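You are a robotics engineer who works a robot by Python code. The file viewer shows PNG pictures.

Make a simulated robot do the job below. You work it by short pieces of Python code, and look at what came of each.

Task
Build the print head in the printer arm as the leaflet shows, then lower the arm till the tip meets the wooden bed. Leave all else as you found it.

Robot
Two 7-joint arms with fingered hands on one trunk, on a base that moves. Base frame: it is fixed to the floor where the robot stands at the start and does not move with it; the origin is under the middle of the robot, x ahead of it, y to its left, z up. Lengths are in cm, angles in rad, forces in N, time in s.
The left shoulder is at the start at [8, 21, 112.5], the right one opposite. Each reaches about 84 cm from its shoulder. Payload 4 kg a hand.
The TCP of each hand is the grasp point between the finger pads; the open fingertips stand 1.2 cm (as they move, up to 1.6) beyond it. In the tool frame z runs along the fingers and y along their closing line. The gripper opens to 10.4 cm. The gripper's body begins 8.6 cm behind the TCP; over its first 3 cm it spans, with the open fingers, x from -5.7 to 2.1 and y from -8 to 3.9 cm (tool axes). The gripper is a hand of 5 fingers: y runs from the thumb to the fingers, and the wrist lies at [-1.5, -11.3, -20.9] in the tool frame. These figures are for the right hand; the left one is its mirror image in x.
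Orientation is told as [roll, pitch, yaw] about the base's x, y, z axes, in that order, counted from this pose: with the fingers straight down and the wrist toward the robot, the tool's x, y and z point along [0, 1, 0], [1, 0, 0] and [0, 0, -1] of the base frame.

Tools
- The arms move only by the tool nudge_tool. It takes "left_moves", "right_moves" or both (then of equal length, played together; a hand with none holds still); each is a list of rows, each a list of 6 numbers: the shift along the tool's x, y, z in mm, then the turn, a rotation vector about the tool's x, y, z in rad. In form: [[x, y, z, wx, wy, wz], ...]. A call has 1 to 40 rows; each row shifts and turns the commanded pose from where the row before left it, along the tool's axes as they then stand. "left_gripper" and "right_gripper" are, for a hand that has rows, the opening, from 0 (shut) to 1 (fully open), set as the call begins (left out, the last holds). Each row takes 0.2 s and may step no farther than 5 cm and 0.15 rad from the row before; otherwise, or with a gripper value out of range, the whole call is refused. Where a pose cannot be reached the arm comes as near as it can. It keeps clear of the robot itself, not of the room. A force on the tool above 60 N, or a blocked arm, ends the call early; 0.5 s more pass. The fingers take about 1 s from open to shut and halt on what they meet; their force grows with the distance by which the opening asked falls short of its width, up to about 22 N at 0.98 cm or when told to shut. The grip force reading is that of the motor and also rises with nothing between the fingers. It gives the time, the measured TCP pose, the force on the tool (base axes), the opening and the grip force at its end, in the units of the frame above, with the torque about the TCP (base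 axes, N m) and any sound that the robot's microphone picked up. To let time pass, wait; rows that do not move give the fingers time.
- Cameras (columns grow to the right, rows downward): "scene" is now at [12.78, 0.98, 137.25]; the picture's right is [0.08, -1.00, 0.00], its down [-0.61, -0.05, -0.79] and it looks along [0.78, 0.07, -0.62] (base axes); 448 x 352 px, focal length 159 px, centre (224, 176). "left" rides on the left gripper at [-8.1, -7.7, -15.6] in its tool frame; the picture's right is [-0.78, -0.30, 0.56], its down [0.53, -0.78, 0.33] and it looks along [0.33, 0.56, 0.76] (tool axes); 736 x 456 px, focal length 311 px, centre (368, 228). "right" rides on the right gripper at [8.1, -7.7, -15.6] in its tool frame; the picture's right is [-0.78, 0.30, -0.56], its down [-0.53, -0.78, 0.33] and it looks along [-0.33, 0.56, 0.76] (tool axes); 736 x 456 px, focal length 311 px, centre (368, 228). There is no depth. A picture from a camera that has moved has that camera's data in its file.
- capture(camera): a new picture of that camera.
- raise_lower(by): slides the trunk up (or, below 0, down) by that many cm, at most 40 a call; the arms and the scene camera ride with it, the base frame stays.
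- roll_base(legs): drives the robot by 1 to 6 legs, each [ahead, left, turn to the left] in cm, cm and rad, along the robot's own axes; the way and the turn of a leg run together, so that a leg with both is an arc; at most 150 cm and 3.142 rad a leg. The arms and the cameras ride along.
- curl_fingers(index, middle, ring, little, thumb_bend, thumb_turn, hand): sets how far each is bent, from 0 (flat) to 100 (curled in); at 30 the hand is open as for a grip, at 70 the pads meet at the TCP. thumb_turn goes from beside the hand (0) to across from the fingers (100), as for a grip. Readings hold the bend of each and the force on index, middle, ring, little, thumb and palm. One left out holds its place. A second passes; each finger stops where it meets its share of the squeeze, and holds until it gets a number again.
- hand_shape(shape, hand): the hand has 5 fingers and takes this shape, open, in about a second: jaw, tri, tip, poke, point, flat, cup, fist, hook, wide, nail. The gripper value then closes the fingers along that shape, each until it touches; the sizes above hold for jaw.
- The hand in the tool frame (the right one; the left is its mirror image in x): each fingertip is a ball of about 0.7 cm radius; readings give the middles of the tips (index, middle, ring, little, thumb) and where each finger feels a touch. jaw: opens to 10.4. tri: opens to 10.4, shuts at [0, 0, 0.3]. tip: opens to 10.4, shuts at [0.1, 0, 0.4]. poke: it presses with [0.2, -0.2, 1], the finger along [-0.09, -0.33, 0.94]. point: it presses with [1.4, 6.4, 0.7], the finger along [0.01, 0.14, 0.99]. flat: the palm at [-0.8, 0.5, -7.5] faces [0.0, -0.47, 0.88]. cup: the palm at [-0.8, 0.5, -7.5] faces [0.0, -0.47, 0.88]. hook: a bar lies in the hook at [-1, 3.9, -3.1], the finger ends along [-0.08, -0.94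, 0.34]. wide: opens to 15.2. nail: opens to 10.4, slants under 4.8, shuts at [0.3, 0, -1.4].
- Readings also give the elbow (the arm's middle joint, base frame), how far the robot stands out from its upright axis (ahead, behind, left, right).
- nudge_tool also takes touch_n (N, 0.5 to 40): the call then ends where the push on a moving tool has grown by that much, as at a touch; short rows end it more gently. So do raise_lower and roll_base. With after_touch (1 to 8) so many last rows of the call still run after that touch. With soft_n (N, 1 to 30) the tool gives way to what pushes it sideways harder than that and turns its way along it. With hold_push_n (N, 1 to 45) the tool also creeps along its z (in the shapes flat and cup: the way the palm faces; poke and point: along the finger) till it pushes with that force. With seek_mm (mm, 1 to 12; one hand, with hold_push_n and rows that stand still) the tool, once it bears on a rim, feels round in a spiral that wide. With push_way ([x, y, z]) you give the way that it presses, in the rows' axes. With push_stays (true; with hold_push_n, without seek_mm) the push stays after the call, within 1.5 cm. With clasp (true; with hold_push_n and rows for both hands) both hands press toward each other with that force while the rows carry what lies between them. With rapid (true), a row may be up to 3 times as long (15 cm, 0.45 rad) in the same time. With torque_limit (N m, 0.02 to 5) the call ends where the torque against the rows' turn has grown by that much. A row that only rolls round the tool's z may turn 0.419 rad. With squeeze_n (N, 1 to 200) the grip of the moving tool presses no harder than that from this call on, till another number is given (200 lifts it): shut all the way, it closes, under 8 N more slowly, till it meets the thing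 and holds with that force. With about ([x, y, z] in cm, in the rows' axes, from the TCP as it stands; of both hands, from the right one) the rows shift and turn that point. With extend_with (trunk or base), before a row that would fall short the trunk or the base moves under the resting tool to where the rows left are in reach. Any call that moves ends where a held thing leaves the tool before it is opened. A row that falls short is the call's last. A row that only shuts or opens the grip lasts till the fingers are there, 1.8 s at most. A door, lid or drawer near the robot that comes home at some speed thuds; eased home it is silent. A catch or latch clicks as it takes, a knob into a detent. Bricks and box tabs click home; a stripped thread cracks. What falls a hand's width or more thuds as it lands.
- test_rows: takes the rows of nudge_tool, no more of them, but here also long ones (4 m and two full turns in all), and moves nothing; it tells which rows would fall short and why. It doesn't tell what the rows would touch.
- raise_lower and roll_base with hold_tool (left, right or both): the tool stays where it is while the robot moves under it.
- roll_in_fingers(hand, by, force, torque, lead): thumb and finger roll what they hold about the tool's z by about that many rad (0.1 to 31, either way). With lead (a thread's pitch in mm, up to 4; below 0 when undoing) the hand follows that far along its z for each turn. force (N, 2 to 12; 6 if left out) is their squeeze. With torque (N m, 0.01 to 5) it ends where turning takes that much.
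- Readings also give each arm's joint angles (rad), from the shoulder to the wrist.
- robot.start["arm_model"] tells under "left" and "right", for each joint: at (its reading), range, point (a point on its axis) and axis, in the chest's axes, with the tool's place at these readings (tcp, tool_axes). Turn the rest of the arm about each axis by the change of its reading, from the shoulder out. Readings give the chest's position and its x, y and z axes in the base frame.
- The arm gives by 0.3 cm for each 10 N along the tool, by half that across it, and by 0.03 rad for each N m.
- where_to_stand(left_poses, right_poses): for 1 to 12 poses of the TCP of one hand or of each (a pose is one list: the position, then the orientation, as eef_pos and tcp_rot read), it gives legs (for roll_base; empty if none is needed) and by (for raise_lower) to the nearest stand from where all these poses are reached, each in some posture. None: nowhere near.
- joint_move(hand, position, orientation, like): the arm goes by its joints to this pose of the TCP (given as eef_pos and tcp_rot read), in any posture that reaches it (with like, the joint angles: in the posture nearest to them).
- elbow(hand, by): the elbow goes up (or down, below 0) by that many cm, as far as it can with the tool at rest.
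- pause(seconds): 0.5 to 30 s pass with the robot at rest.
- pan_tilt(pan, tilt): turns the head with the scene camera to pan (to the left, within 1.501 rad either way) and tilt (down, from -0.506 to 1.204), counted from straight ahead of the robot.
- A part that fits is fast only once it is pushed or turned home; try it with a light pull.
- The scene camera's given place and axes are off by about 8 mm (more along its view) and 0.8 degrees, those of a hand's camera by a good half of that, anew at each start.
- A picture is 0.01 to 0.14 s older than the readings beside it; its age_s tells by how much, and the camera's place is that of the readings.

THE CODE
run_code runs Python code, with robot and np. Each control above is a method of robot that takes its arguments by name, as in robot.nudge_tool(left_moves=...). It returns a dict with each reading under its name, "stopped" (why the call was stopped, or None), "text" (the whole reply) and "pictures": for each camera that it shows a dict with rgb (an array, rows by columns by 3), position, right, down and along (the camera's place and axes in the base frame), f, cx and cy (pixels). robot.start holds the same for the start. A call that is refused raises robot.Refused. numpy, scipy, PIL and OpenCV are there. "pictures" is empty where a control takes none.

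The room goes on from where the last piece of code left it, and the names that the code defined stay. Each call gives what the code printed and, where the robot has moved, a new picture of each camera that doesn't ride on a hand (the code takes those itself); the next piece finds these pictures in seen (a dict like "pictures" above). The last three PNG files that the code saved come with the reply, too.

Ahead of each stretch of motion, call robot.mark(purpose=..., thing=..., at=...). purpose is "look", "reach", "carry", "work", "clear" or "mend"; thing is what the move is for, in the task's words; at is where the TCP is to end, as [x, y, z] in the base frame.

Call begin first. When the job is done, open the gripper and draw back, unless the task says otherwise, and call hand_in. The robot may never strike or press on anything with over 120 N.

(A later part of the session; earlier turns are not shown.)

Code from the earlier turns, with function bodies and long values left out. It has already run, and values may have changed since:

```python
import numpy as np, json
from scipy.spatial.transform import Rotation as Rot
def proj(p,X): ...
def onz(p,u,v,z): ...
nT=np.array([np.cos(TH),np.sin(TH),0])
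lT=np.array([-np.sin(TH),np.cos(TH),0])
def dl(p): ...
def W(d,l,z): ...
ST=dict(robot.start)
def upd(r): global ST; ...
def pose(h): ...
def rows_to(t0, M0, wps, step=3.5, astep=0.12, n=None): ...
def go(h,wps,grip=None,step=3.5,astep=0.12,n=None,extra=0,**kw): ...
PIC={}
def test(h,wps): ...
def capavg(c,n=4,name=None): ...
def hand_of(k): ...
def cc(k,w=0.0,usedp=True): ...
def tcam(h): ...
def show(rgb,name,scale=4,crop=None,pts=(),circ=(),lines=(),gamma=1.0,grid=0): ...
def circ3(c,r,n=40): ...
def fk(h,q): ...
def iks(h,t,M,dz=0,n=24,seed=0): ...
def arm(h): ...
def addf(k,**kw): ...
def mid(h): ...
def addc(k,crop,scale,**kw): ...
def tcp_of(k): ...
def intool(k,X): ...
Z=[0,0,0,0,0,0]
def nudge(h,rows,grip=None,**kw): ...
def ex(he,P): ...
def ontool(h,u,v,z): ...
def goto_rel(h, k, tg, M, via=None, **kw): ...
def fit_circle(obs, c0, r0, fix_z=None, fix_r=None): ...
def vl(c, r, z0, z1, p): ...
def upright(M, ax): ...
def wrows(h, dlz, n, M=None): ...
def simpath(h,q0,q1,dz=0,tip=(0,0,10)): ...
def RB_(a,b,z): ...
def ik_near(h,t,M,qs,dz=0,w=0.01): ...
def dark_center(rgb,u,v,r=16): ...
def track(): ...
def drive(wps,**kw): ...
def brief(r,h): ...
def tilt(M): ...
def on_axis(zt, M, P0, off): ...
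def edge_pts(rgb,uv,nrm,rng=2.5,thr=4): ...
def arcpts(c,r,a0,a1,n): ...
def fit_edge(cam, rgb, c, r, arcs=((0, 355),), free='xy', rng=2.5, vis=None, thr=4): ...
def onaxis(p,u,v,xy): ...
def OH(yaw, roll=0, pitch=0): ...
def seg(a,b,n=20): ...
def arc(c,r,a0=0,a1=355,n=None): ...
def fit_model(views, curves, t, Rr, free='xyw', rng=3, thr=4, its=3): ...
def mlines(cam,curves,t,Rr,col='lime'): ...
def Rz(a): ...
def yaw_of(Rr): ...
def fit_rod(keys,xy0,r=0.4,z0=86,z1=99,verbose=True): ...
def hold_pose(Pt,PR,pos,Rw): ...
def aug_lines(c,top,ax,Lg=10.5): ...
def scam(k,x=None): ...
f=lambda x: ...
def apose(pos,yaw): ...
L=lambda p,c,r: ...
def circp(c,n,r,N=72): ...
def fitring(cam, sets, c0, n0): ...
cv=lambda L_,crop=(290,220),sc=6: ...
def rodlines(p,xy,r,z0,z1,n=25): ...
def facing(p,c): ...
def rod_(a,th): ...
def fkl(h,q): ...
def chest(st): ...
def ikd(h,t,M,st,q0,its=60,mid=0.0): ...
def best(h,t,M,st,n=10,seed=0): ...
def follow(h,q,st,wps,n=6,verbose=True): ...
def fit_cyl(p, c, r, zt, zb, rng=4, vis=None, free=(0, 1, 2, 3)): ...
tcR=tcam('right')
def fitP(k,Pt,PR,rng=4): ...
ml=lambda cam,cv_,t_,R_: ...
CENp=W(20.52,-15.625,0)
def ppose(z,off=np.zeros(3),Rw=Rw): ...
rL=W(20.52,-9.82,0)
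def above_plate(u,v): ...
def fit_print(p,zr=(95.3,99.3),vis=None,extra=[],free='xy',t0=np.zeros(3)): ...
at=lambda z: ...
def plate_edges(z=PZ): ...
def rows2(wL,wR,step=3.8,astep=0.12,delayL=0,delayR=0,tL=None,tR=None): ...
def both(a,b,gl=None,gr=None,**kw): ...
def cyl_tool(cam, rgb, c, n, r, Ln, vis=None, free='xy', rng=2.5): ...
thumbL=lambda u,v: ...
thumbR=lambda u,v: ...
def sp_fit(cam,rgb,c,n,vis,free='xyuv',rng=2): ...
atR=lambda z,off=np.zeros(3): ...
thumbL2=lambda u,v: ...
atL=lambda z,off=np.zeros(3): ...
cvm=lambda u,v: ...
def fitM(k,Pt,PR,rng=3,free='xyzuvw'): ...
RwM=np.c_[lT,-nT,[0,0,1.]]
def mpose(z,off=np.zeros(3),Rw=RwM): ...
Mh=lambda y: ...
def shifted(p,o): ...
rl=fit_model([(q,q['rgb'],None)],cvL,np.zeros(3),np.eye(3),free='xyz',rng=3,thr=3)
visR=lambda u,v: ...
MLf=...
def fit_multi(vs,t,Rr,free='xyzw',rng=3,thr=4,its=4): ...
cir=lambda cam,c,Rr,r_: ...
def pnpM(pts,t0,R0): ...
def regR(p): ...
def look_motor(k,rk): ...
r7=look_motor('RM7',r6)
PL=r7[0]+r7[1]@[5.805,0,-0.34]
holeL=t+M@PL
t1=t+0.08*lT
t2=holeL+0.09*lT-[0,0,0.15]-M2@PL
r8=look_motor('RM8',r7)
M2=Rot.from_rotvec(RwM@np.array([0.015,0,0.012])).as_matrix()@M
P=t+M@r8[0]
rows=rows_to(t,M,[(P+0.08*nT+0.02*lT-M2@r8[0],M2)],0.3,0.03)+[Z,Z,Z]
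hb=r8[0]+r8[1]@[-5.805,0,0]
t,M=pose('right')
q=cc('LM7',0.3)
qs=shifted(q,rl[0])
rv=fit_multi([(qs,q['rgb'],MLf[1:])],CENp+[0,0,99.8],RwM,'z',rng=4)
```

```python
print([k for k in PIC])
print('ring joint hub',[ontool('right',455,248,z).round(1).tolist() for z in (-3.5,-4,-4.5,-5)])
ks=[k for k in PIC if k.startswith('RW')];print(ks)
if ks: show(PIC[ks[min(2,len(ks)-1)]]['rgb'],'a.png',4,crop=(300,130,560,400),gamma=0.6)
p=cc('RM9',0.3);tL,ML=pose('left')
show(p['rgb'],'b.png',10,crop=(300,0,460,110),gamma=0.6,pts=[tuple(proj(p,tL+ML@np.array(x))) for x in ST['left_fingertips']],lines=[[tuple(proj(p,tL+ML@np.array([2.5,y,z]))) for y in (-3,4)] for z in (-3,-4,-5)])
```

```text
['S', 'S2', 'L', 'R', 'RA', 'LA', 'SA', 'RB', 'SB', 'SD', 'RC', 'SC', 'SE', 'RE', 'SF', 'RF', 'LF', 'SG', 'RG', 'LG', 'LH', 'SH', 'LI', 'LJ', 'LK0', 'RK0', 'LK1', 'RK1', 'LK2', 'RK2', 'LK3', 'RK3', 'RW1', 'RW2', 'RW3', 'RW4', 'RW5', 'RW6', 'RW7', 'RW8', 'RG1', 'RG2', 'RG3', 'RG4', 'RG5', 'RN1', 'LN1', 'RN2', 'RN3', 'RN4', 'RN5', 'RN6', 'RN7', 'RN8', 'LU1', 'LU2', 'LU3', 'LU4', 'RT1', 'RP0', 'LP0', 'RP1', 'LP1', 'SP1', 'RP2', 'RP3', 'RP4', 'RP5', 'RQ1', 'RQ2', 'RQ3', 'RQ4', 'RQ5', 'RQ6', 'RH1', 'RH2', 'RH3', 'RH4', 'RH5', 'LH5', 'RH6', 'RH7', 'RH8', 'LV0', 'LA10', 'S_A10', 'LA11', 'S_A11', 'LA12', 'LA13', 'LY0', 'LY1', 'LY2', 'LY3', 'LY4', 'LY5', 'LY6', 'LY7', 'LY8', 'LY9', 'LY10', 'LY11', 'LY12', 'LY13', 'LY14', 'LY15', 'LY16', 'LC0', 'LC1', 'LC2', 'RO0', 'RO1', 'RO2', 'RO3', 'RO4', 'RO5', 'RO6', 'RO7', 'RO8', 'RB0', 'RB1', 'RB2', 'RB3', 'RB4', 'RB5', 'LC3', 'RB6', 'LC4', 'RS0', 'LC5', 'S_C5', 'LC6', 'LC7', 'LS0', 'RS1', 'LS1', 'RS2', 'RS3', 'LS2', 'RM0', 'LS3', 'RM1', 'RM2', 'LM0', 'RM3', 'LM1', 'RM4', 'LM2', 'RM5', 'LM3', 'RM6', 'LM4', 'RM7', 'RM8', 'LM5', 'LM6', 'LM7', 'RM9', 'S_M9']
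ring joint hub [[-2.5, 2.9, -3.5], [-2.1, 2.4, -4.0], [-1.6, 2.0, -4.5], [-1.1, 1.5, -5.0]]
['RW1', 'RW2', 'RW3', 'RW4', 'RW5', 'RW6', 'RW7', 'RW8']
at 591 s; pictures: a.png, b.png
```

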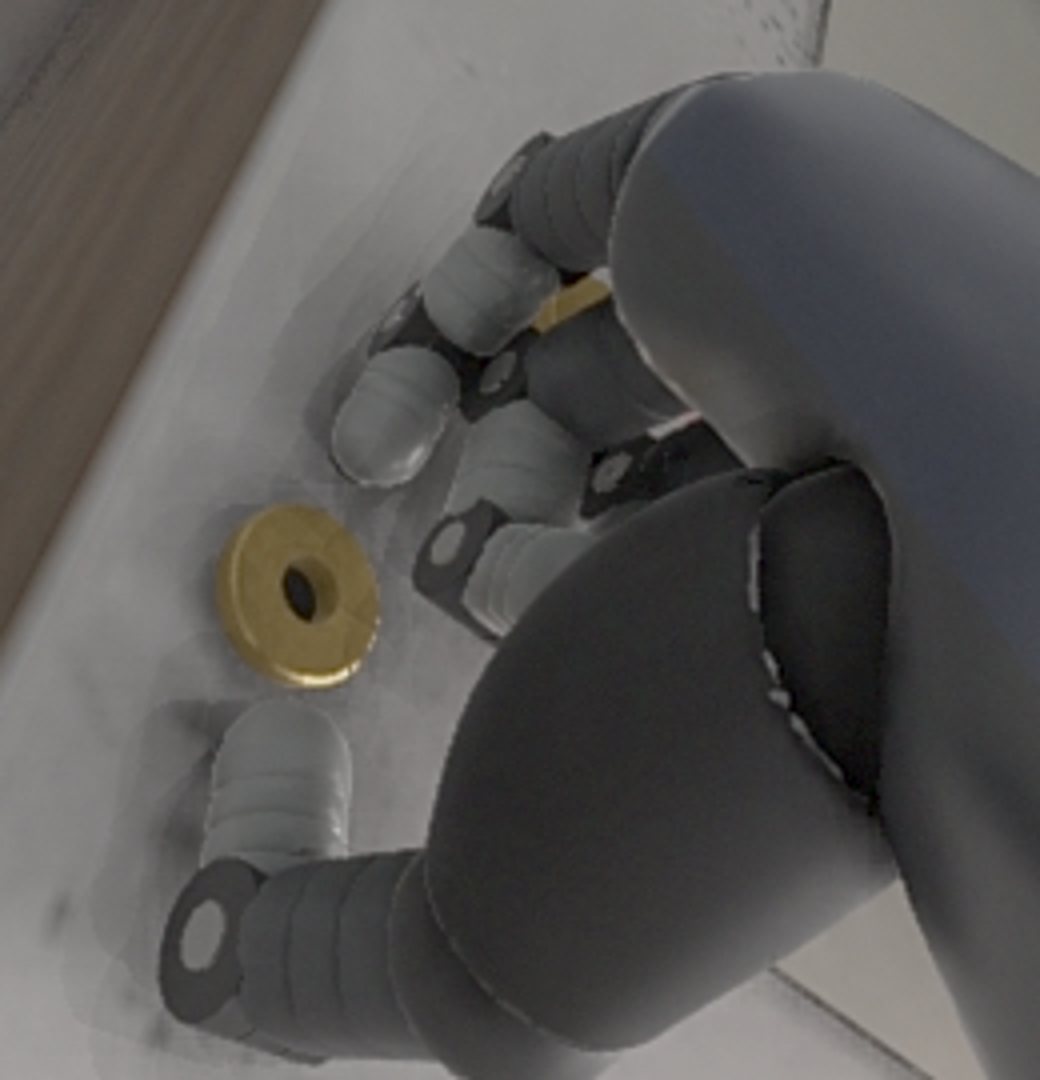

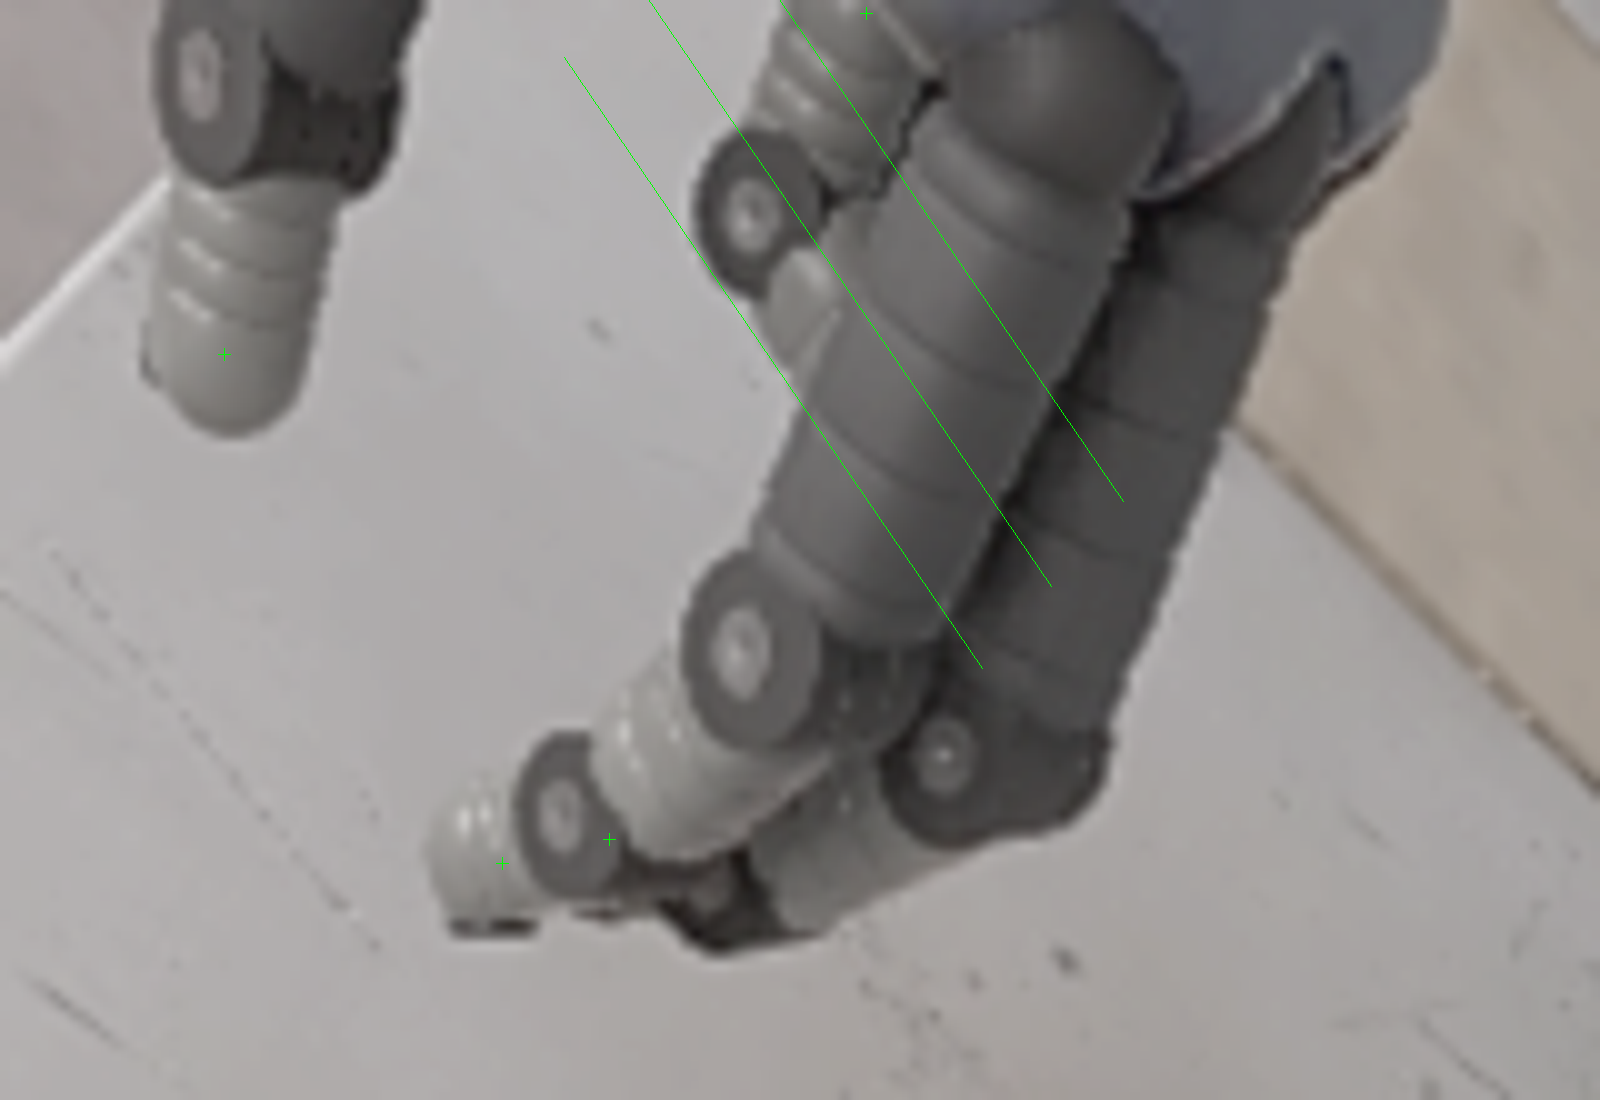

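```python
BOX=[((18,23),(-29.2,-8.1),(92,94.7)),((18.3,22.7),(-30.2,-23),(83.3,84.2)),((17,24),(-23.2,-8),(81,87)),((31.5,39.5),(-19,-12.3),(70,90)),((38,40.5),(-19.3,-12),(88,104)),((24,32),(-18.5,-12.8),(81,85)),((18,23),(-23.2,-8.1),(94,100)),((18.5,22.5),(-17.7,-13.6),(99,104.6)),((20,21),(-21.9,-21),(84,102.1)),((20,21),(-10.3,-9.4),(84,102.1)),((26.8,29.2),(-13,4.5),(83.5,86))]
def dbox(P,boxes=None):
    P=np.atleast_2d(P);Q=np.array([dl(x) for x in P]);out=[]
    for b in (boxes or BOX):
        lo=np.array([x[0] for x in b]);hi=np.array([x[1] for x in b]);out.append(np.linalg.norm(np.maximum(0,np.maximum(lo-Q,Q-hi)),axis=1).min())
    return min(out)
def clear(h,q,st,boxes=None):
    c,C=chest(st);a,Bm,P,A=fkl(h,q);t=c+C@a;M=C@Bm;P=P@C.T+c;sg=1 if h=='right' else -1
    ln=lambda a,b,n=8:a+np.linspace(0,1,n)[:,None]*(b-a)
    T=lambda x,y,z:t+M@np.array([sg*x,y,z])
    return dict(fore=round(dbox(ln(P[3],P[5]),boxes)-5,1),wrist=round(dbox(ln(P[5],T(-1.5,-6,-13)),boxes)-5,1),cam=round(dbox(ln(T(8.1,-7.7,-15.6),T(0,-10,-18)),boxes)-2.8,1),elb=round(dbox(P[3],boxes)-6.5,1))
jobs={'w1':(W(41.93,-35.57,69.35),(0.5,0.8,1.1)),'w2':(W(38.07,-40.4,69.35),(0.2,0.5,0.8)),'n1':(W(47.2,-26.88,71.7),(0.8,1.0,1.2)),'n2':(W(35.05,-30.5,71.7),(1.2,1.4,1.6)),'rL':(W(20.5,-9.8,104),(0.3,0.45)),'rR':(W(20.5,-21.4,99),(0.0,0.3))}
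q0=np.array([-0.5,1.4,1.35,1.2,-1.0,-1.4,-0.8])
for st_ in [(-30,-42,0.27,116),(-30,-35,0.45,112),(-30,-28,0.35,112),(-30,-28,0.5,112),(-30,-22,0.3,112),(-30,-22,0.45,116)]:
    print(st_)
    for n,(P,hs) in jobs.items():
        o=[]
        for h in hs:
            q,e,mg,el=ikd('right',P,OH(h),st_,q0,mid=0.1)
            o.append(f"{h}: {'X' if e>0.1 else round(mg,2)} c{min(clear('right',q,st_).values())}")
        print('   ',n,o)
```

```text
(-30, -42, 0.27, 116)
    w1 ['0.5: 0.27 c6.0', '0.8: X c6.7', '1.1: X c8.0']
    w2 ['0.2: 0.77 c4.5', '0.5: 0.73 c5.5', '0.8: 0.61 c8.1']
    n1 ['0.8: X c5.4', '1.0: X c4.7', '1.2: X c4.3']
    n2 ['1.2: 0.41 c3.1', '1.4: 0.13 c5.0', '1.6: X c6.6']
    rL ['0.3: 0.62 c7.8', '0.45: 0.62 c7.7']
    rR ['0.0: 0.6 c4.9', '0.3: 0.6 c5.6']
(-30, -35, 0.45, 112)
    w1 ['0.5: 0.88 c2.7', '0.8: 0.75 c4.1', '1.1: 0.53 c6.4']
    w2 ['0.2: 0.98 c4.2', '0.5: 0.97 c5.0', '0.8: 0.81 c5.5']
    n1 ['0.8: 0.14 c4.1', '1.0: X c6.3', '1.2: X c6.9']
    n2 ['1.2: 0.66 c1.8', '1.4: 0.58 c2.6', '1.6: 0.52 c3.3']
    rL ['0.3: 0.6 c7.8', '0.45: 0.59 c7.7']
    rR ['0.0: 0.64 c4.9', '0.3: 0.61 c5.6']
(-30, -28, 0.35, 112)
    w1 ['0.5: 0.82 c1.2', '0.8: 0.66 c2.7', '1.1: 0.38 c5.7']
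    w2 ['0.2: 0.99 c2.3', '0.5: 0.93 c3.2', '0.8: 0.77 c4.0']
    n1 ['0.8: 0.03 c3.5', '1.0: X c4.6', '1.2: X c5.1']
    n2 ['1.2: 0.61 c0.3', '1.4: 0.53 c1.1', '1.6: 0.48 c2.0']
    rL ['0.3: 0.57 c7.8', '0.45: 0.55 c7.7']
    rR ['0.0: 0.62 c4.9', '0.3: 0.57 c5.6']
(-30, -28, 0.5, 112)
    w1 ['0.5: 0.97 c-1.1', '0.8: 0.82 c0.1', '1.1: 0.6 c1.8']
    w2 ['0.2: 0.95 c0.5', '0.5: 0.85 c1.0', '0.8: 0.69 c1.6']
    n1 ['0.8: 0.45 c-0.4', '1.0: 0.22 c2.2', '1.2: X c4.9']
    n2 ['1.2: 0.52 c-1.5', '1.4: 0.45 c-1.4', '1.6: 0.39 c-0.7']
    rL ['0.3: 0.55 c7.8', '0.45: 0.53 c7.7']
    rR ['0.0: 0.61 c4.9', '0.3: 0.55 c5.6']
(-30, -22, 0.3, 112)
    w1 ['0.5: 0.76 c-0.4', '0.8: 0.57 c1.6', '1.1: 0.22 c5.5']
    w2 ['0.2: 1.0 c0.5', '0.5: 0.89 c1.5', '0.8: 0.75 c2.9']
    n1 ['0.8: X c2.3', '1.0: X c3.0', '1.2: X c3.5']
    n2 ['1.2: 0.56 c-0.9', '1.4: 0.5 c-0.3', '1.6: 0.45 c0.9']
    rL ['0.3: 0.54 c7.8', '0.45: 0.51 c7.7']
    rR ['0.0: 0.6 c4.9', '0.3: 0.52 c5.6']
(-30, -22, 0.45, 116)
    w1 ['0.5: 0.79 c-1.2', '0.8: 0.6 c1.0', '1.1: 0.28 c4.5']
    w2 ['0.2: 0.96 c-0.5', '0.5: 0.9 c0.4', '0.8: 0.76 c2.1']
    n1 ['0.8: 0.21 c1.0', '1.0: X c3.4', '1.2: X c3.8']
    n2 ['1.2: 0.56 c-1.3', '1.4: 0.5 c-0.6', '1.6: 0.46 c0.5']
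    rL ['0.3: 0.59 c7.8', '0.45: 0.55 c7.7']
    rR ['0.0: 0.51 c4.9', '0.3: 0.48 c5.6']
at 591 s; pictures: none, as the robot has not moved
```

```python
jobs['n1']=(W(47.2,-26.88,71.7),(0.7,0.8,0.9,1.0));jobs['w1']=(W(41.93,-35.57,69.35),(0.3,0.5,0.8))
for st_ in [(-30.3,-41.6,0.265,112),(-30.3,-41.6,0.55,110),(-30.3,-41.6,0.65,110),(-30.3,-38,0.55,110),(-30.3,-38,0.55,106),(-30.3,-38,0.65,110)]:
    print(st_)
    for n,(P,hs) in jobs.items():
        o=[]
        for h in hs:
            q,e,mg,el=ikd('right',P,OH(h),st_,q0,mid=0.1)
            c=clear('right',q,st_);k=min(c,key=c.get)
            o.append(f"{h}: {'X' if e>0.1 else round(mg,2)} {k}{c[k]}")
        print('   ',n,o)
print(ST['stands out'])
s=capavg('scene',3,'S_M10');ps_=scam('S_M10')
show(s['rgb'],'a.png',6,crop=(150,230,320,352),gamma=0.7)
```

```text
(-30.3, -41.6, 0.265, 112)
    w1 ['0.3: 0.48 fore6.7', '0.5: 0.45 cam6.0', '0.8: 0.26 cam6.8']
    w2 ['0.2: 0.88 cam4.5', '0.5: 0.84 cam5.5', '0.8: 0.73 cam8.1']
    n1 ['0.7: X cam5.2', '0.8: X cam6.0', '0.9: X cam5.9', '1.0: X cam5.4']
    n2 ['1.2: 0.54 cam3.1', '1.4: 0.33 cam5.0', '1.6: X cam6.9']
    rL ['0.3: 0.54 wrist7.8', '0.45: 0.54 wrist7.7']
    rR ['0.0: 0.62 wrist4.9', '0.3: 0.63 wrist5.6']
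(-30.3, -41.6, 0.55, 110)
    w1 ['0.3: 0.96 fore3.2', '0.5: 0.93 fore4.1', '0.8: 0.83 fore5.4']
    w2 ['0.2: 0.99 cam4.5', '0.5: 0.98 cam5.5', '0.8: 0.81 fore7.0']
    n1 ['0.7: 0.28 fore3.8', '0.8: 0.2 fore5.0', '0.9: 0.05 cam6.0', '1.0: X cam7.2']
    n2 ['1.2: 0.68 cam3.1', '1.4: 0.6 fore4.0', '1.6: 0.53 fore4.5']
    rL ['0.3: 0.55 wrist7.8', '0.45: 0.55 wrist7.7']
    rR ['0.0: 0.6 wrist4.9', '0.3: 0.61 wrist5.6']
(-30.3, -41.6, 0.65, 110)
    w1 ['0.3: 1.03 fore1.9', '0.5: 1.03 fore2.8', '0.8: 0.91 fore3.8']
    w2 ['0.2: 0.96 cam4.5', '0.5: 0.93 fore5.3', '0.8: 0.76 fore5.5']
    n1 ['0.7: 0.5 fore1.6', '0.8: 0.44 fore2.6', '0.9: 0.36 fore3.7', '1.0: 0.25 fore5.1']
    n2 ['1.2: 0.63 fore2.0', '1.4: 0.54 fore2.4', '1.6: 0.47 fore2.7']
    rL ['0.3: 0.56 wrist7.8', '0.45: 0.55 wrist7.7']
    rR ['0.0: 0.6 wrist4.9', '0.3: 0.6 wrist5.6']
(-30.3, -38, 0.55, 110)
    w1 ['0.3: 1.02 fore1.4', '0.5: 0.98 fore2.4', '0.8: 0.87 fore3.5']
    w2 ['0.2: 0.97 fore4.2', '0.5: 0.93 fore4.8', '0.8: 0.76 fore5.1']
    n1 ['0.7: 0.43 fore1.6', '0.8: 0.36 fore2.6', '0.9: 0.26 fore3.9', '1.0: 0.12 fore5.6']
    n2 ['1.2: 0.62 fore1.6', '1.4: 0.53 fore2.1', '1.6: 0.46 fore2.5']
    rL ['0.3: 0.56 wrist7.8', '0.45: 0.56 wrist7.7']
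    rR ['0.0: 0.6 wrist4.9', '0.3: 0.59 wrist5.6']
(-30.3, -38, 0.55, 106)
    w1 ['0.3: 1.04 fore0.9', '0.5: 0.98 fore1.8', '0.8: 0.82 fore2.7']
    w2 ['0.2: 1.0 fore3.7', '0.5: 0.85 fore4.2', '0.8: 0.68 fore4.3']
    n1 ['0.7: 0.54 fore0.4', '0.8: 0.48 fore1.4', '0.9: 0.4 fore2.5', '1.0: 0.3 fore3.9']
    n2 ['1.2: 0.54 fore1.0', '1.4: 0.46 fore1.2', '1.6: 0.38 fore1.5']
    rL ['0.3: 0.48 wrist7.8', '0.45: 0.48 wrist7.7']
    rR ['0.0: 0.53 wrist4.9', '0.3: 0.52 wrist5.6']
(-30.3, -38, 0.65, 110)
    w1 ['0.3: 1.01 fore0.2', '0.5: 1.01 fore1.2', '0.8: 0.85 fore1.9']
    w2 ['0.2: 0.94 fore3.1', '0.5: 0.88 fore3.7', '0.8: 0.71 fore3.7']
    n1 ['0.7: 0.6 fore-0.3', '0.8: 0.54 fore0.6', '0.9: 0.47 fore1.6', '1.0: 0.38 fore2.8']
    n2 ['1.2: 0.56 fore0.3', '1.4: 0.48 fore0.5', '1.6: 0.41 fore0.8']
    rL ['0.3: 0.56 wrist7.8', '0.45: 0.56 wrist7.7']
    rR ['0.0: 0.6 wrist4.9', '0.3: 0.58 wrist5.6']
[62.6, 27.0, 55.3, 29.8]
at 591 s; pictures: a.png
```

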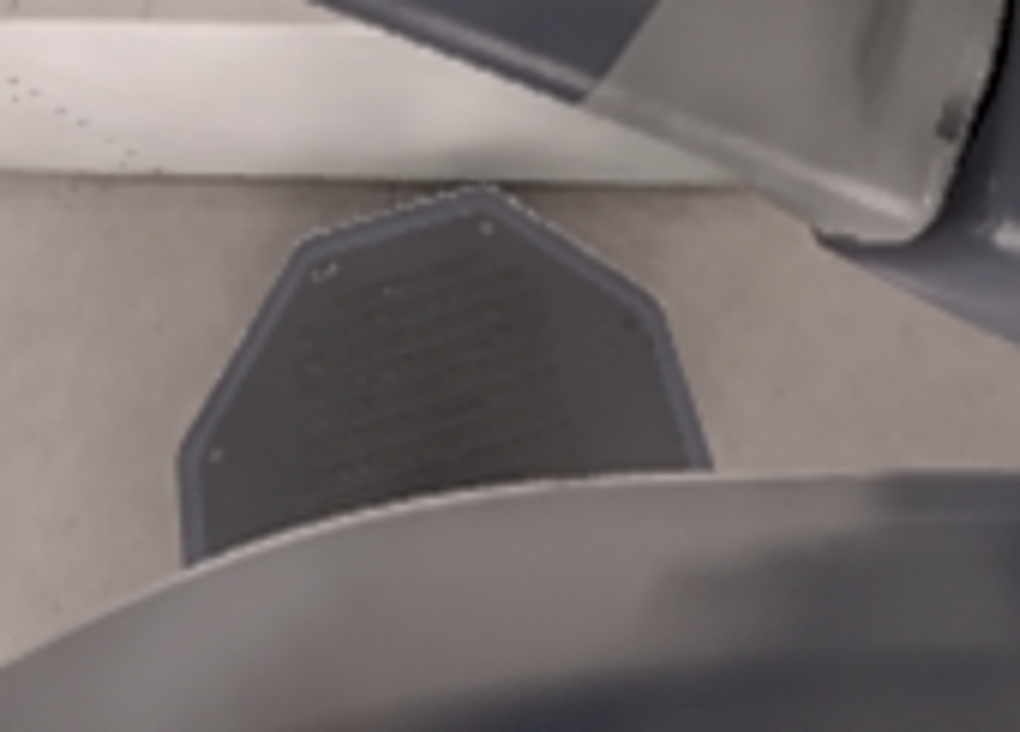

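```python
robot.mark(purpose='reach',thing='brass washer',at=[float(x) for x in W(38.07,-40.4,69.35)])
r=upd(robot.hand_shape(shape='nail',hand='right'));print(r['stopped'],ST['right_fingertips'])
Mg=OH(0.45);pin=np.array([0.22,-0.03,0])
tg=W(38.07,-40.4,72.2)-Mg@pin
wps=[(W(24,-36,106),OH(1.1)),(W(35,-41,88),OH(0.6)),(tg+[0,0,4],Mg),(tg,Mg)]
r=test('right',wps+[(tg-[0,0,3],Mg)])
r=go('right',wps,step=3.6,grip=0.34,extra=1)
print(ST['right_fingertips'],dl(ST['right_elbow']))
capavg('right',4,'RX0');show(PIC['RX0']['rgb'],'a.png',2)
```

```text
None [[0.02, 5.55, 0.35], [-0.9, -0.38, -4.3], [-2.58, -0.7, -5.48], [-3.62, -0.8, -6.19], [0.06, -5.94, 0.2]]
every row is in reach
right fingertips at the last pose, as now bent (base frame): [[99.0, -3.5, 68.6], [95.5, -8.3, 73.3], [96.4, -9.7, 74.6], [97.2, -10.5, 75.2], [91.1, -11.7, 68.8]]
right stop:  | dlz [ 38.44 -40.44  71.93] rot [0.002, -0.004, 0.447] F [-0.1, 0.3, -0.1] M [-0.02, 0.0, -0.01] open 3.53 grip 0.1 t 596.4
[[0.25, 2.5, -1.43], [-0.96, -0.38, -4.72], [-2.58, -0.7, -5.48], [-3.62, -0.8, -6.19], [0.2, -2.59, -1.48]] [  0.83 -40.58 102.95]
at 596 s; pictures: scene, a.png
```

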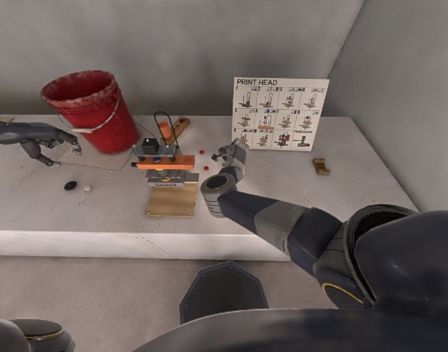

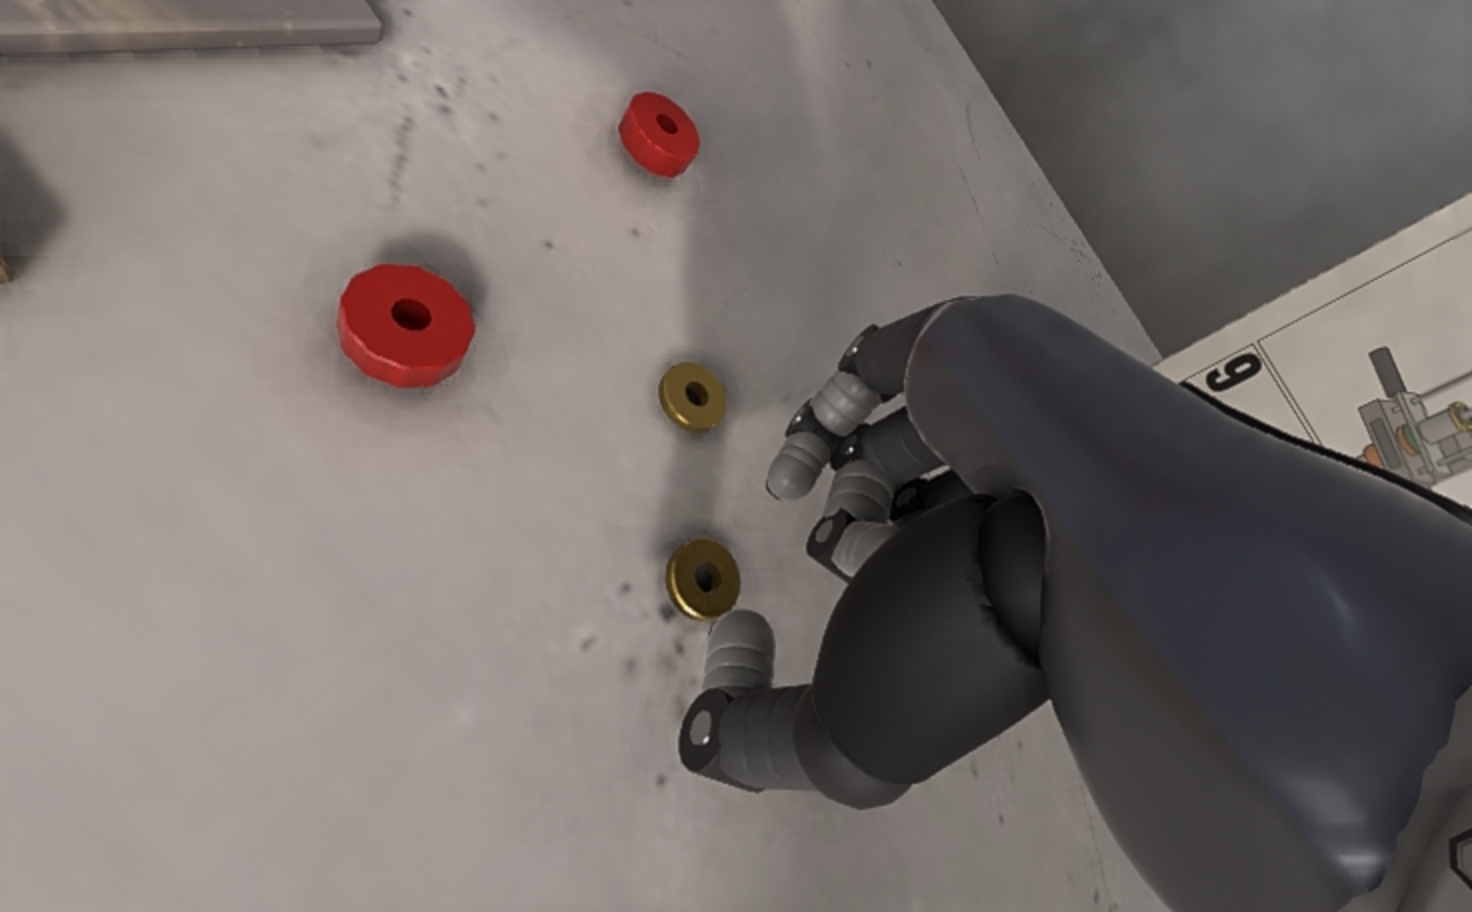

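```python
p=cc('RX0',0.3)
w2=fit_edge(p,p['rgb'],onz(p,353,288.5,70.52),0.43,free='xy',rng=1.5);print(dl(w2[0]),w2[2:4])
w2o=fit_cyl(p,w2[0],1.2,70.52,70.12,rng=2,free=(0,1,2));print(dl(w2o[0]),w2o[1:])
w1o=fit_cyl(p,onz(p,348,197,70.52),1.2,70.52,70.12,rng=2,free=(0,1,2));print(dl(w1o[0]),w1o[1:])
n2=fit_edge(p,p['rgb'],onz(p,205.5,157,71.77),0.45,free='xyr',rng=2);print('n2',dl(n2[0]),n2[1:4])
n1=fit_edge(p,p['rgb'],onz(p,333,62,71.77),0.45,free='xyr',rng=2);print('n1',dl(n1[0]),n1[1:4])
show(p['rgb'],'a.png',12,crop=(160,120,250,205),gamma=0.7,lines=[L(p,n2[0],n2[1]),L(p,n2[0],1.5),(L(p,n2[0]-[0,0,0.8],1.5),'cyan')])
t,M=tcp_of('RX0')
c=(w2[0]+w2o[0])/2
tg=np.r_[c[:2],69.9]-Mg@pin
r=nudge('right',rows_to(t,M,[(tg+[0,0,0.8],Mg),(tg,Mg)],0.7,0.1))
r=nudge('right',[[0,0,2,0,0,0],Z,Z],hold_push_n=3)
capavg('right',3,'RX1')
show(PIC['RX1']['rgb'],'b.png',7,crop=(320,200,460,350),gamma=0.7)
```

```text
[ 38.26 -40.39  70.52] (0.26262699993048044, 69)
[ 38.28 -40.41  70.52] (np.float64(1.148329034719519), 0.11, 50)
[ 41.99 -35.6   70.52] (np.float64(1.1960107181087714), 0.12, 56)
n2 [ 34.98 -30.5   71.77] (np.float64(0.4239195727204749), 0.12257632435710479, 71)
n1 [ 47.2  -26.81  71.77] (np.float64(0.42307133154720294), 0.12264255678217464, 71)
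right stop:  | dlz [ 38.36 -40.43  69.8 ] rot [-0.005, 0.002, 0.451] F [-0.6, -0.1, -0.5] M [0.02, 0.04, -0.01] open 3.53 grip 0.1 t 597.4
right stop:  | dlz [ 38.31 -40.4   69.56] rot [-0.005, 0.002, 0.451] F [-0.1, -0.3, 0.7] M [0.01, -0.01, -0.01] open 3.53 grip 0.2 t 598.4
   right_mean force : [0.07, -0.05, -0.04]
at 598 s; pictures: scene, a.png, b.png
```

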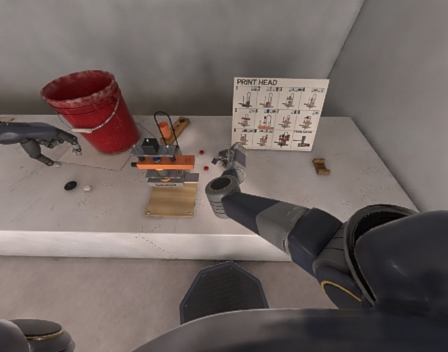

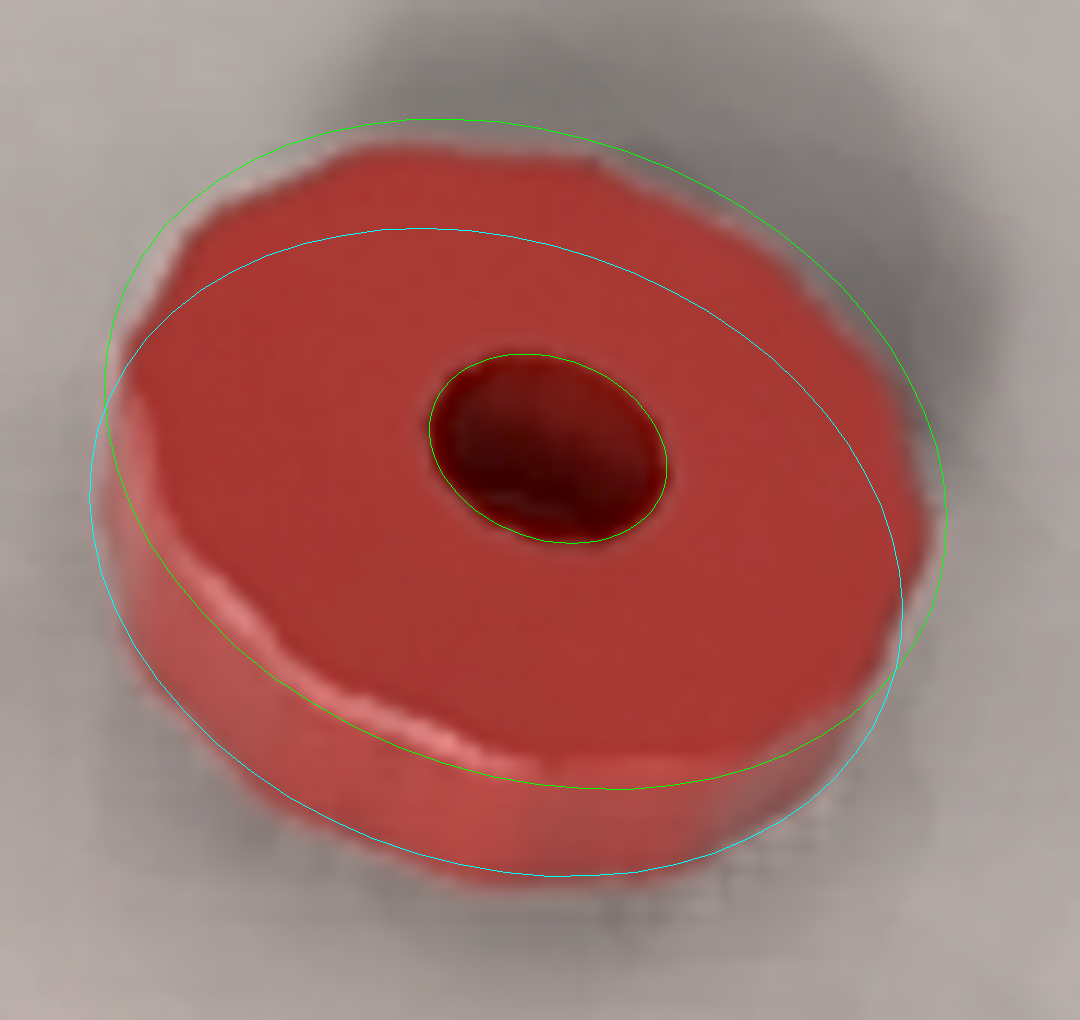

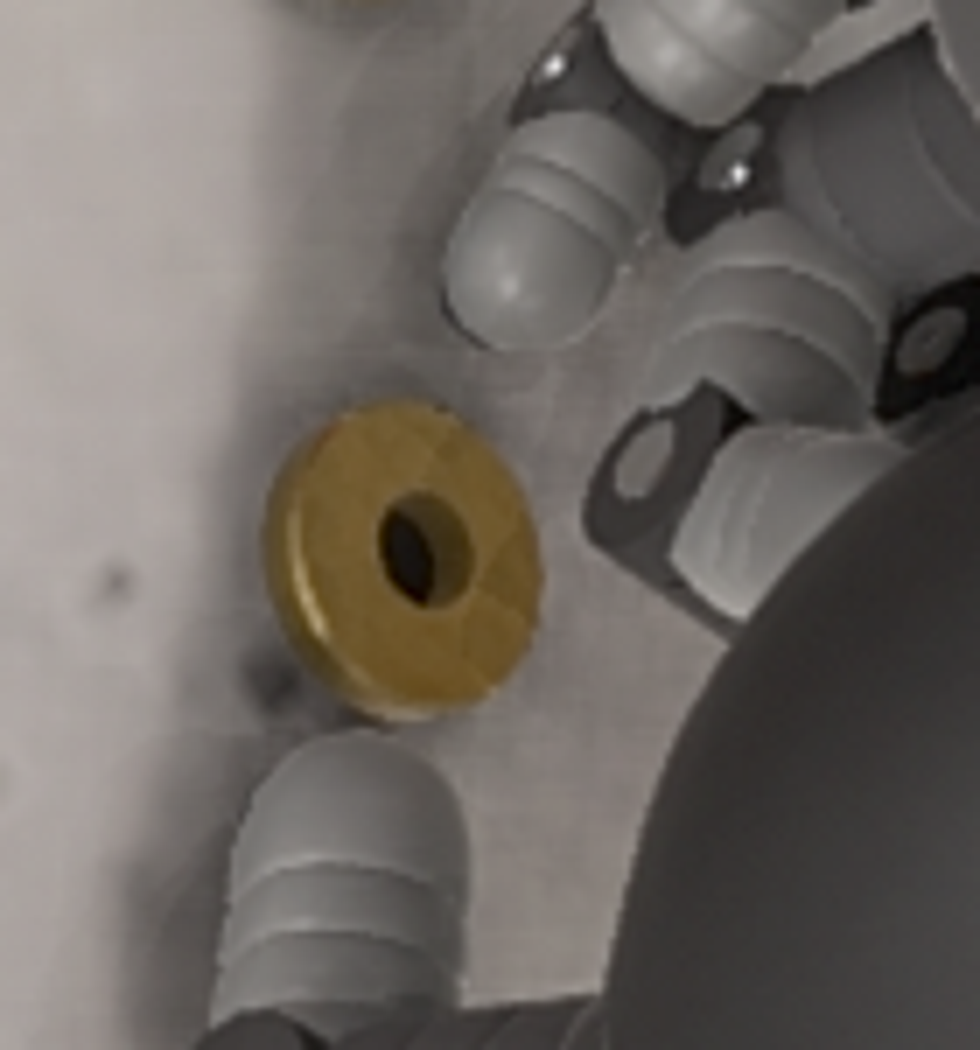

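```python
p=capavg('right',4,'Rw2c')
print(ST['text'][:2500])
cam=cc('Rw2c',0.3)
t,M=tcp_of('Rw2c');print(dl(t))
c=W(38.27,-40.4,70.52)
show(p['rgb'],'a.png',2,None,lines=[L(cam,c,1.2),L(cam,c,0.43)])
s=capavg('scene',3,'Sx');show(s['rgb'],'b.png',3)
```

```text
time_s: 598.4
left_eef_pos: [54.53, 27.09, 104.65]
left_tcp_rot: [-0.002, -0.003, -0.137]
left_force: [-0.3, 0.0, -0.2]
left_mean force: [-0.31, 0.01, 0.38]
left_moment: [0.02, -0.01, -0.01]
left_opening: 4.24
left_finger_force: 0.2
left_shape: tri
left_bend: [54.0, 54.0, 95.0, 96.0, 53.0, 100.0]
left_finger forces: [0.0, 0.1, 0.0, 0.0, 0.0, 0.0]
left_fingertips: [[-0.86, 2.83, 0.43], [0.88, 2.79, 0.43], [2.52, -0.71, -5.56], [3.64, -0.92, -6.19], [0.0, -2.95, 0.33]]
left_joint angles: [1.148, 1.566, -1.222, 1.279, 1.841, -1.374, -0.623]
left_elbow: [17.62, 17.67, 115.73]
right_eef_pos: [95.18, -7.55, 69.56]
right_tcp_rot: [-0.005, 0.002, 0.809]
right_force: [-0.1, -0.3, 0.7]
right_mean force: [0.07, -0.05, -0.04]
right_moment: [0.01, -0.01, -0.01]
right_opening: 3.53
right_finger_force: 0.2
right_shape: nail
right_bend: [67.0, 93.0, 95.0, 96.0, 48.0, 100.0]
right_finger forces: [0.0, 0.0, 0.1, 0.1, 0.1, 0.0]
right_fingertips: [[0.25, 2.5, -1.43], [-0.96, -0.38, -4.72], [-2.58, -0.7, -5.48], [-3.62, -0.8, -6.19], [0.2, -2.59, -1.48]]
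right_joint angles: [-0.447, 1.052, 1.628, 0.75, -0.686, -0.672, -0.929]
right_elbow: [60.56, -21.7, 101.99]
right joints allow a turn about the tool's z of: [0.349, -0.698]
trunk travel left (down, up): [-54.1, 29.9]
robot x, y, heading: [31.26, -33.24, 0.623]
stands out: [73.2, 27.0, 55.2, 29.5]
chest position: [31.25, -32.75, 116.54]
chest axes: [[0.8118, 0.584, -0.003], [-0.584, 0.8118, -0.0013], [0.0017, 0.0028, 1.0]]
head pan, tilt: [-0.25, 0.949]
[ 38.26 -40.44  69.35]
at 598 s; pictures: a.png, b.png
```

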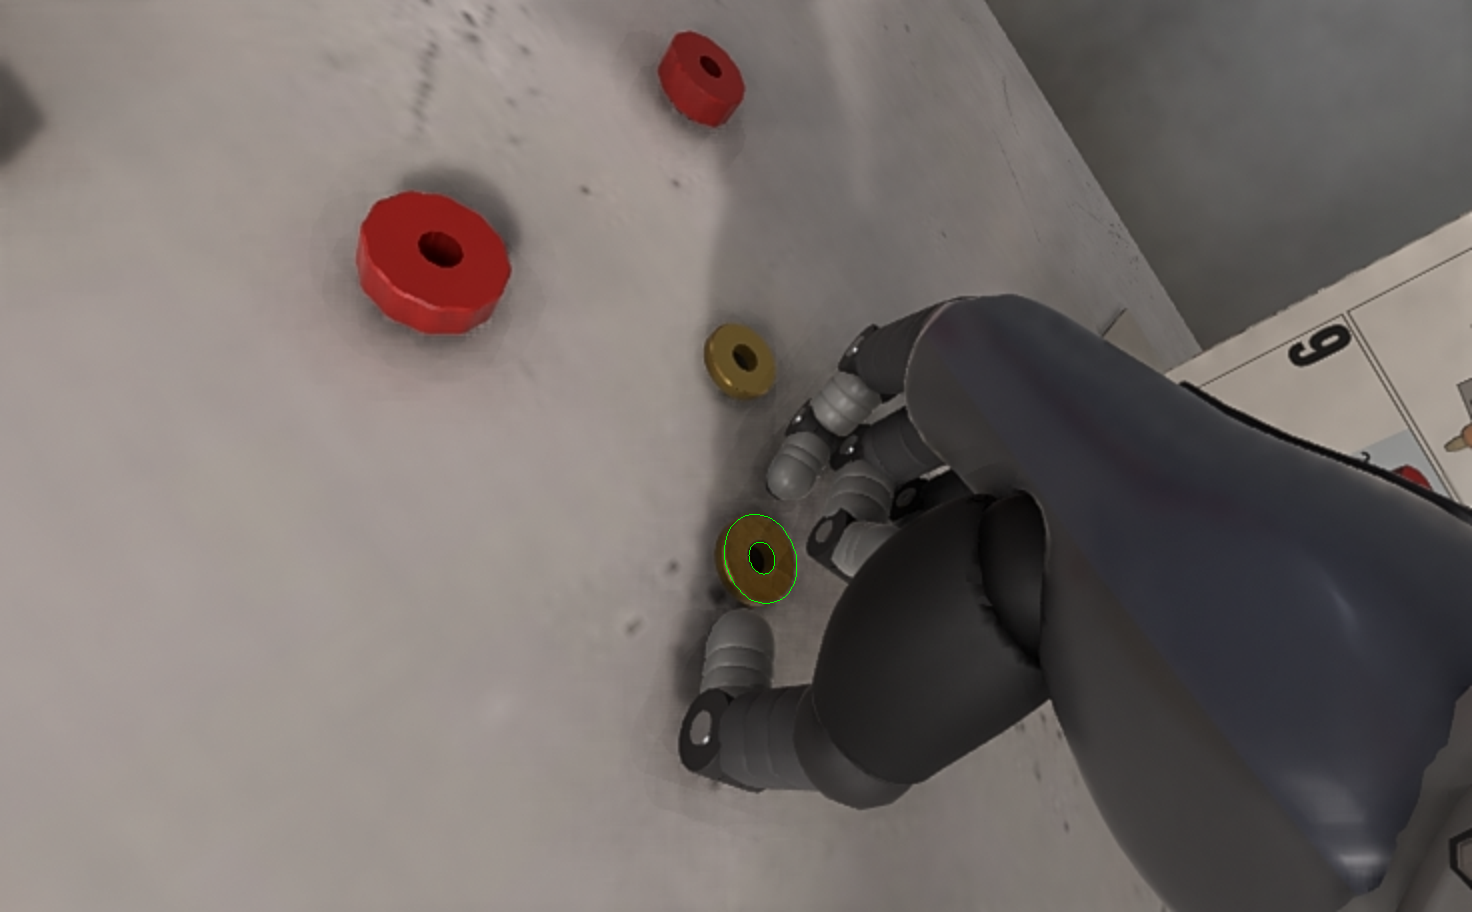

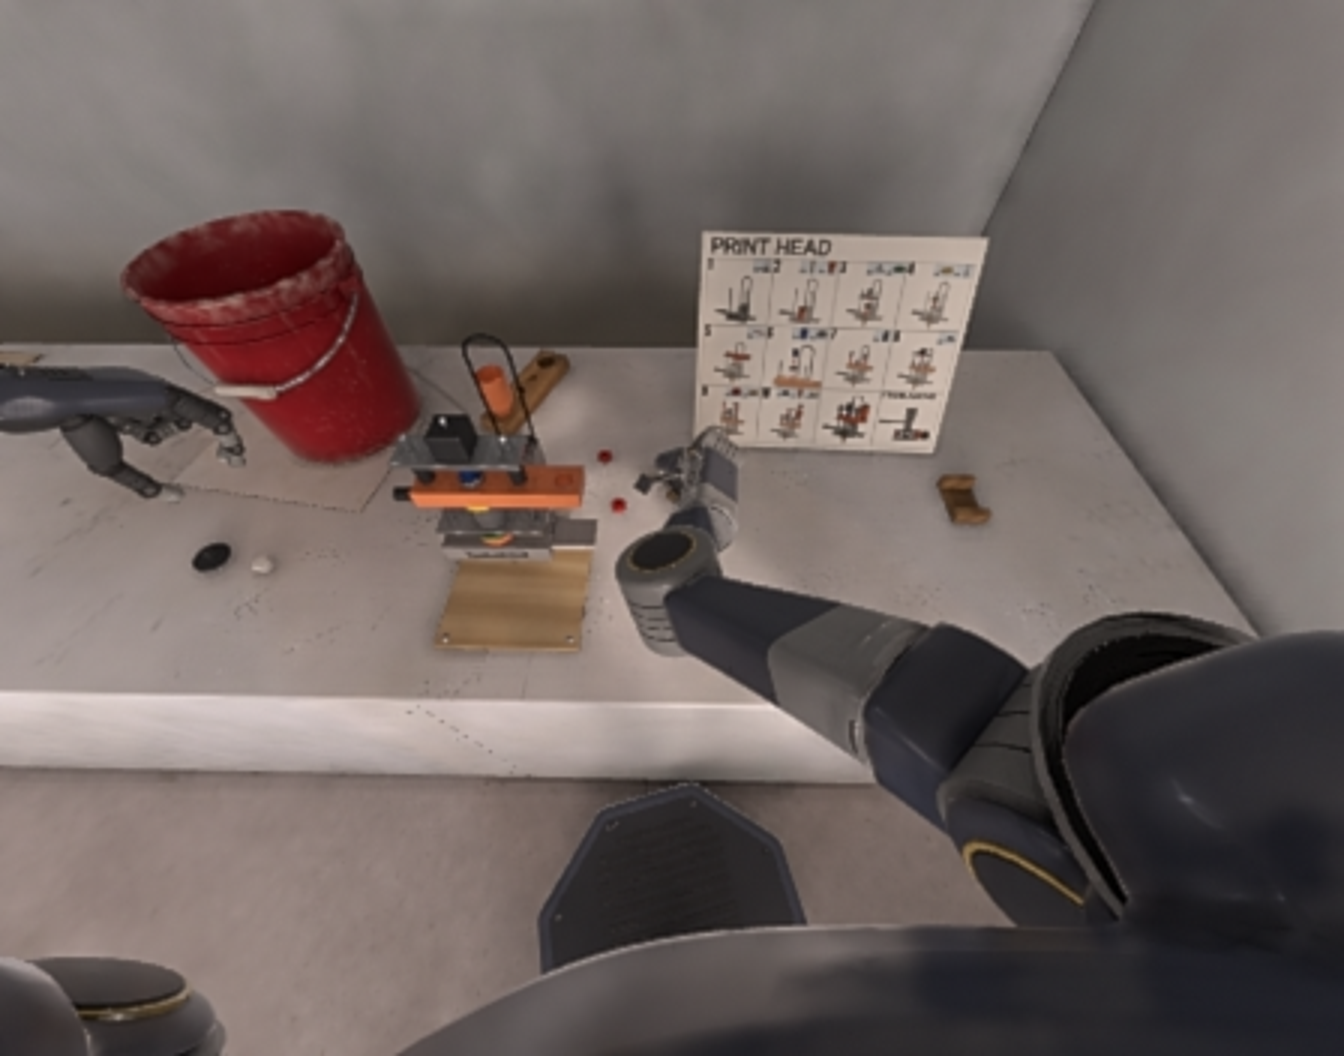

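```python
robot.mark(purpose='reach',thing='brass washer',at=[float(x) for x in W(38.3,-40.4,69.3)])
r=nudge('right',[Z]*3,hold_push_n=3)
print(r['text'][:300])
print(r['right_finger forces'],r.get('right_touch'),r.get('right_mean force'))
```

```text
right stop:  | dlz [ 38.29 -40.37  69.29] rot [-0.005, 0.0, 0.451] F [0.3, 0.3, 2.5] M [0.08, -0.04, -0.01] open 3.57 grip 0.0 t 599.5
   right_mean force : [0.06, -0.09, 2.14]
   right_touch : [[0.6, 2.07, -0.74], None, None, None, [0.18, -2.5, -0.72]]
time_s: 599.5
left_eef_pos: [54.51, 27.08, 104.66]
left_tcp_rot: [-0.002, -0.003, -0.137]
left_force: [0.5, -1.7, -0.5]
left_mean force: [-0.18, -0.19, 0.21]
left_moment: [0.0, 0.01, 0.0]
left_opening: 4.24
left_finger_force: 0.1
left_shape: tri
left_bend: [54.0, 54.0, 95.0, 96.0, 53.0, 100.0]
left_
[3.2, 0.0, 0.1, 0.0, 0.3, 0.1] [[0.6, 2.07, -0.74], None, None, None, [0.18, -2.5, -0.72]] [0.06, -0.09, 2.14]
at 599 s; pictures: scene
```

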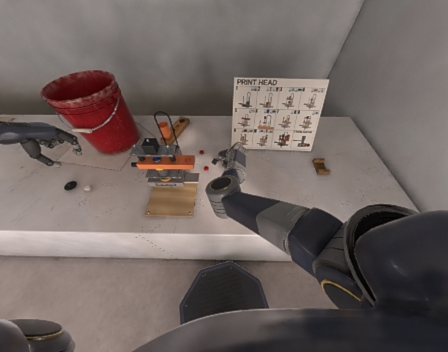

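```python
r=nudge('right',[Z]*4,grip=0,squeeze_n=5,hold_push_n=3)
print(r['right_finger forces'],r.get('right_touch'),r['right_fingertips'])
p=capavg('right',3,'Rw2d')
show(p['rgb'],'a.png',5,(300,200,460,360),gamma=0.7)
```

```text
right stop:  | dlz [ 38.3  -40.38  69.27] rot [-0.005, 0.002, 0.451] F [-0.3, 0.0, 4.4] M [0.01, 0.02, -0.02] open 2.03 grip 5.0 t 600.8
   right_mean force : [0.63, 0.71, 3.41]
   right_touch : [[0.47, 1.33, -1.09], None, None, None, [-0.05, -1.3, -0.9]]
[5.6, 0.0, 0.0, 0.0, 5.5, 0.0] [[0.47, 1.33, -1.09], None, None, None, [-0.05, -1.3, -0.9]] [[0.26, 1.52, -1.54], [-0.91, -0.31, -4.87], [-2.46, -0.69, -5.83], [-3.62, -0.8, -6.38], [0.18, -1.89, -1.45]]
at 601 s; pictures: scene, a.png
```

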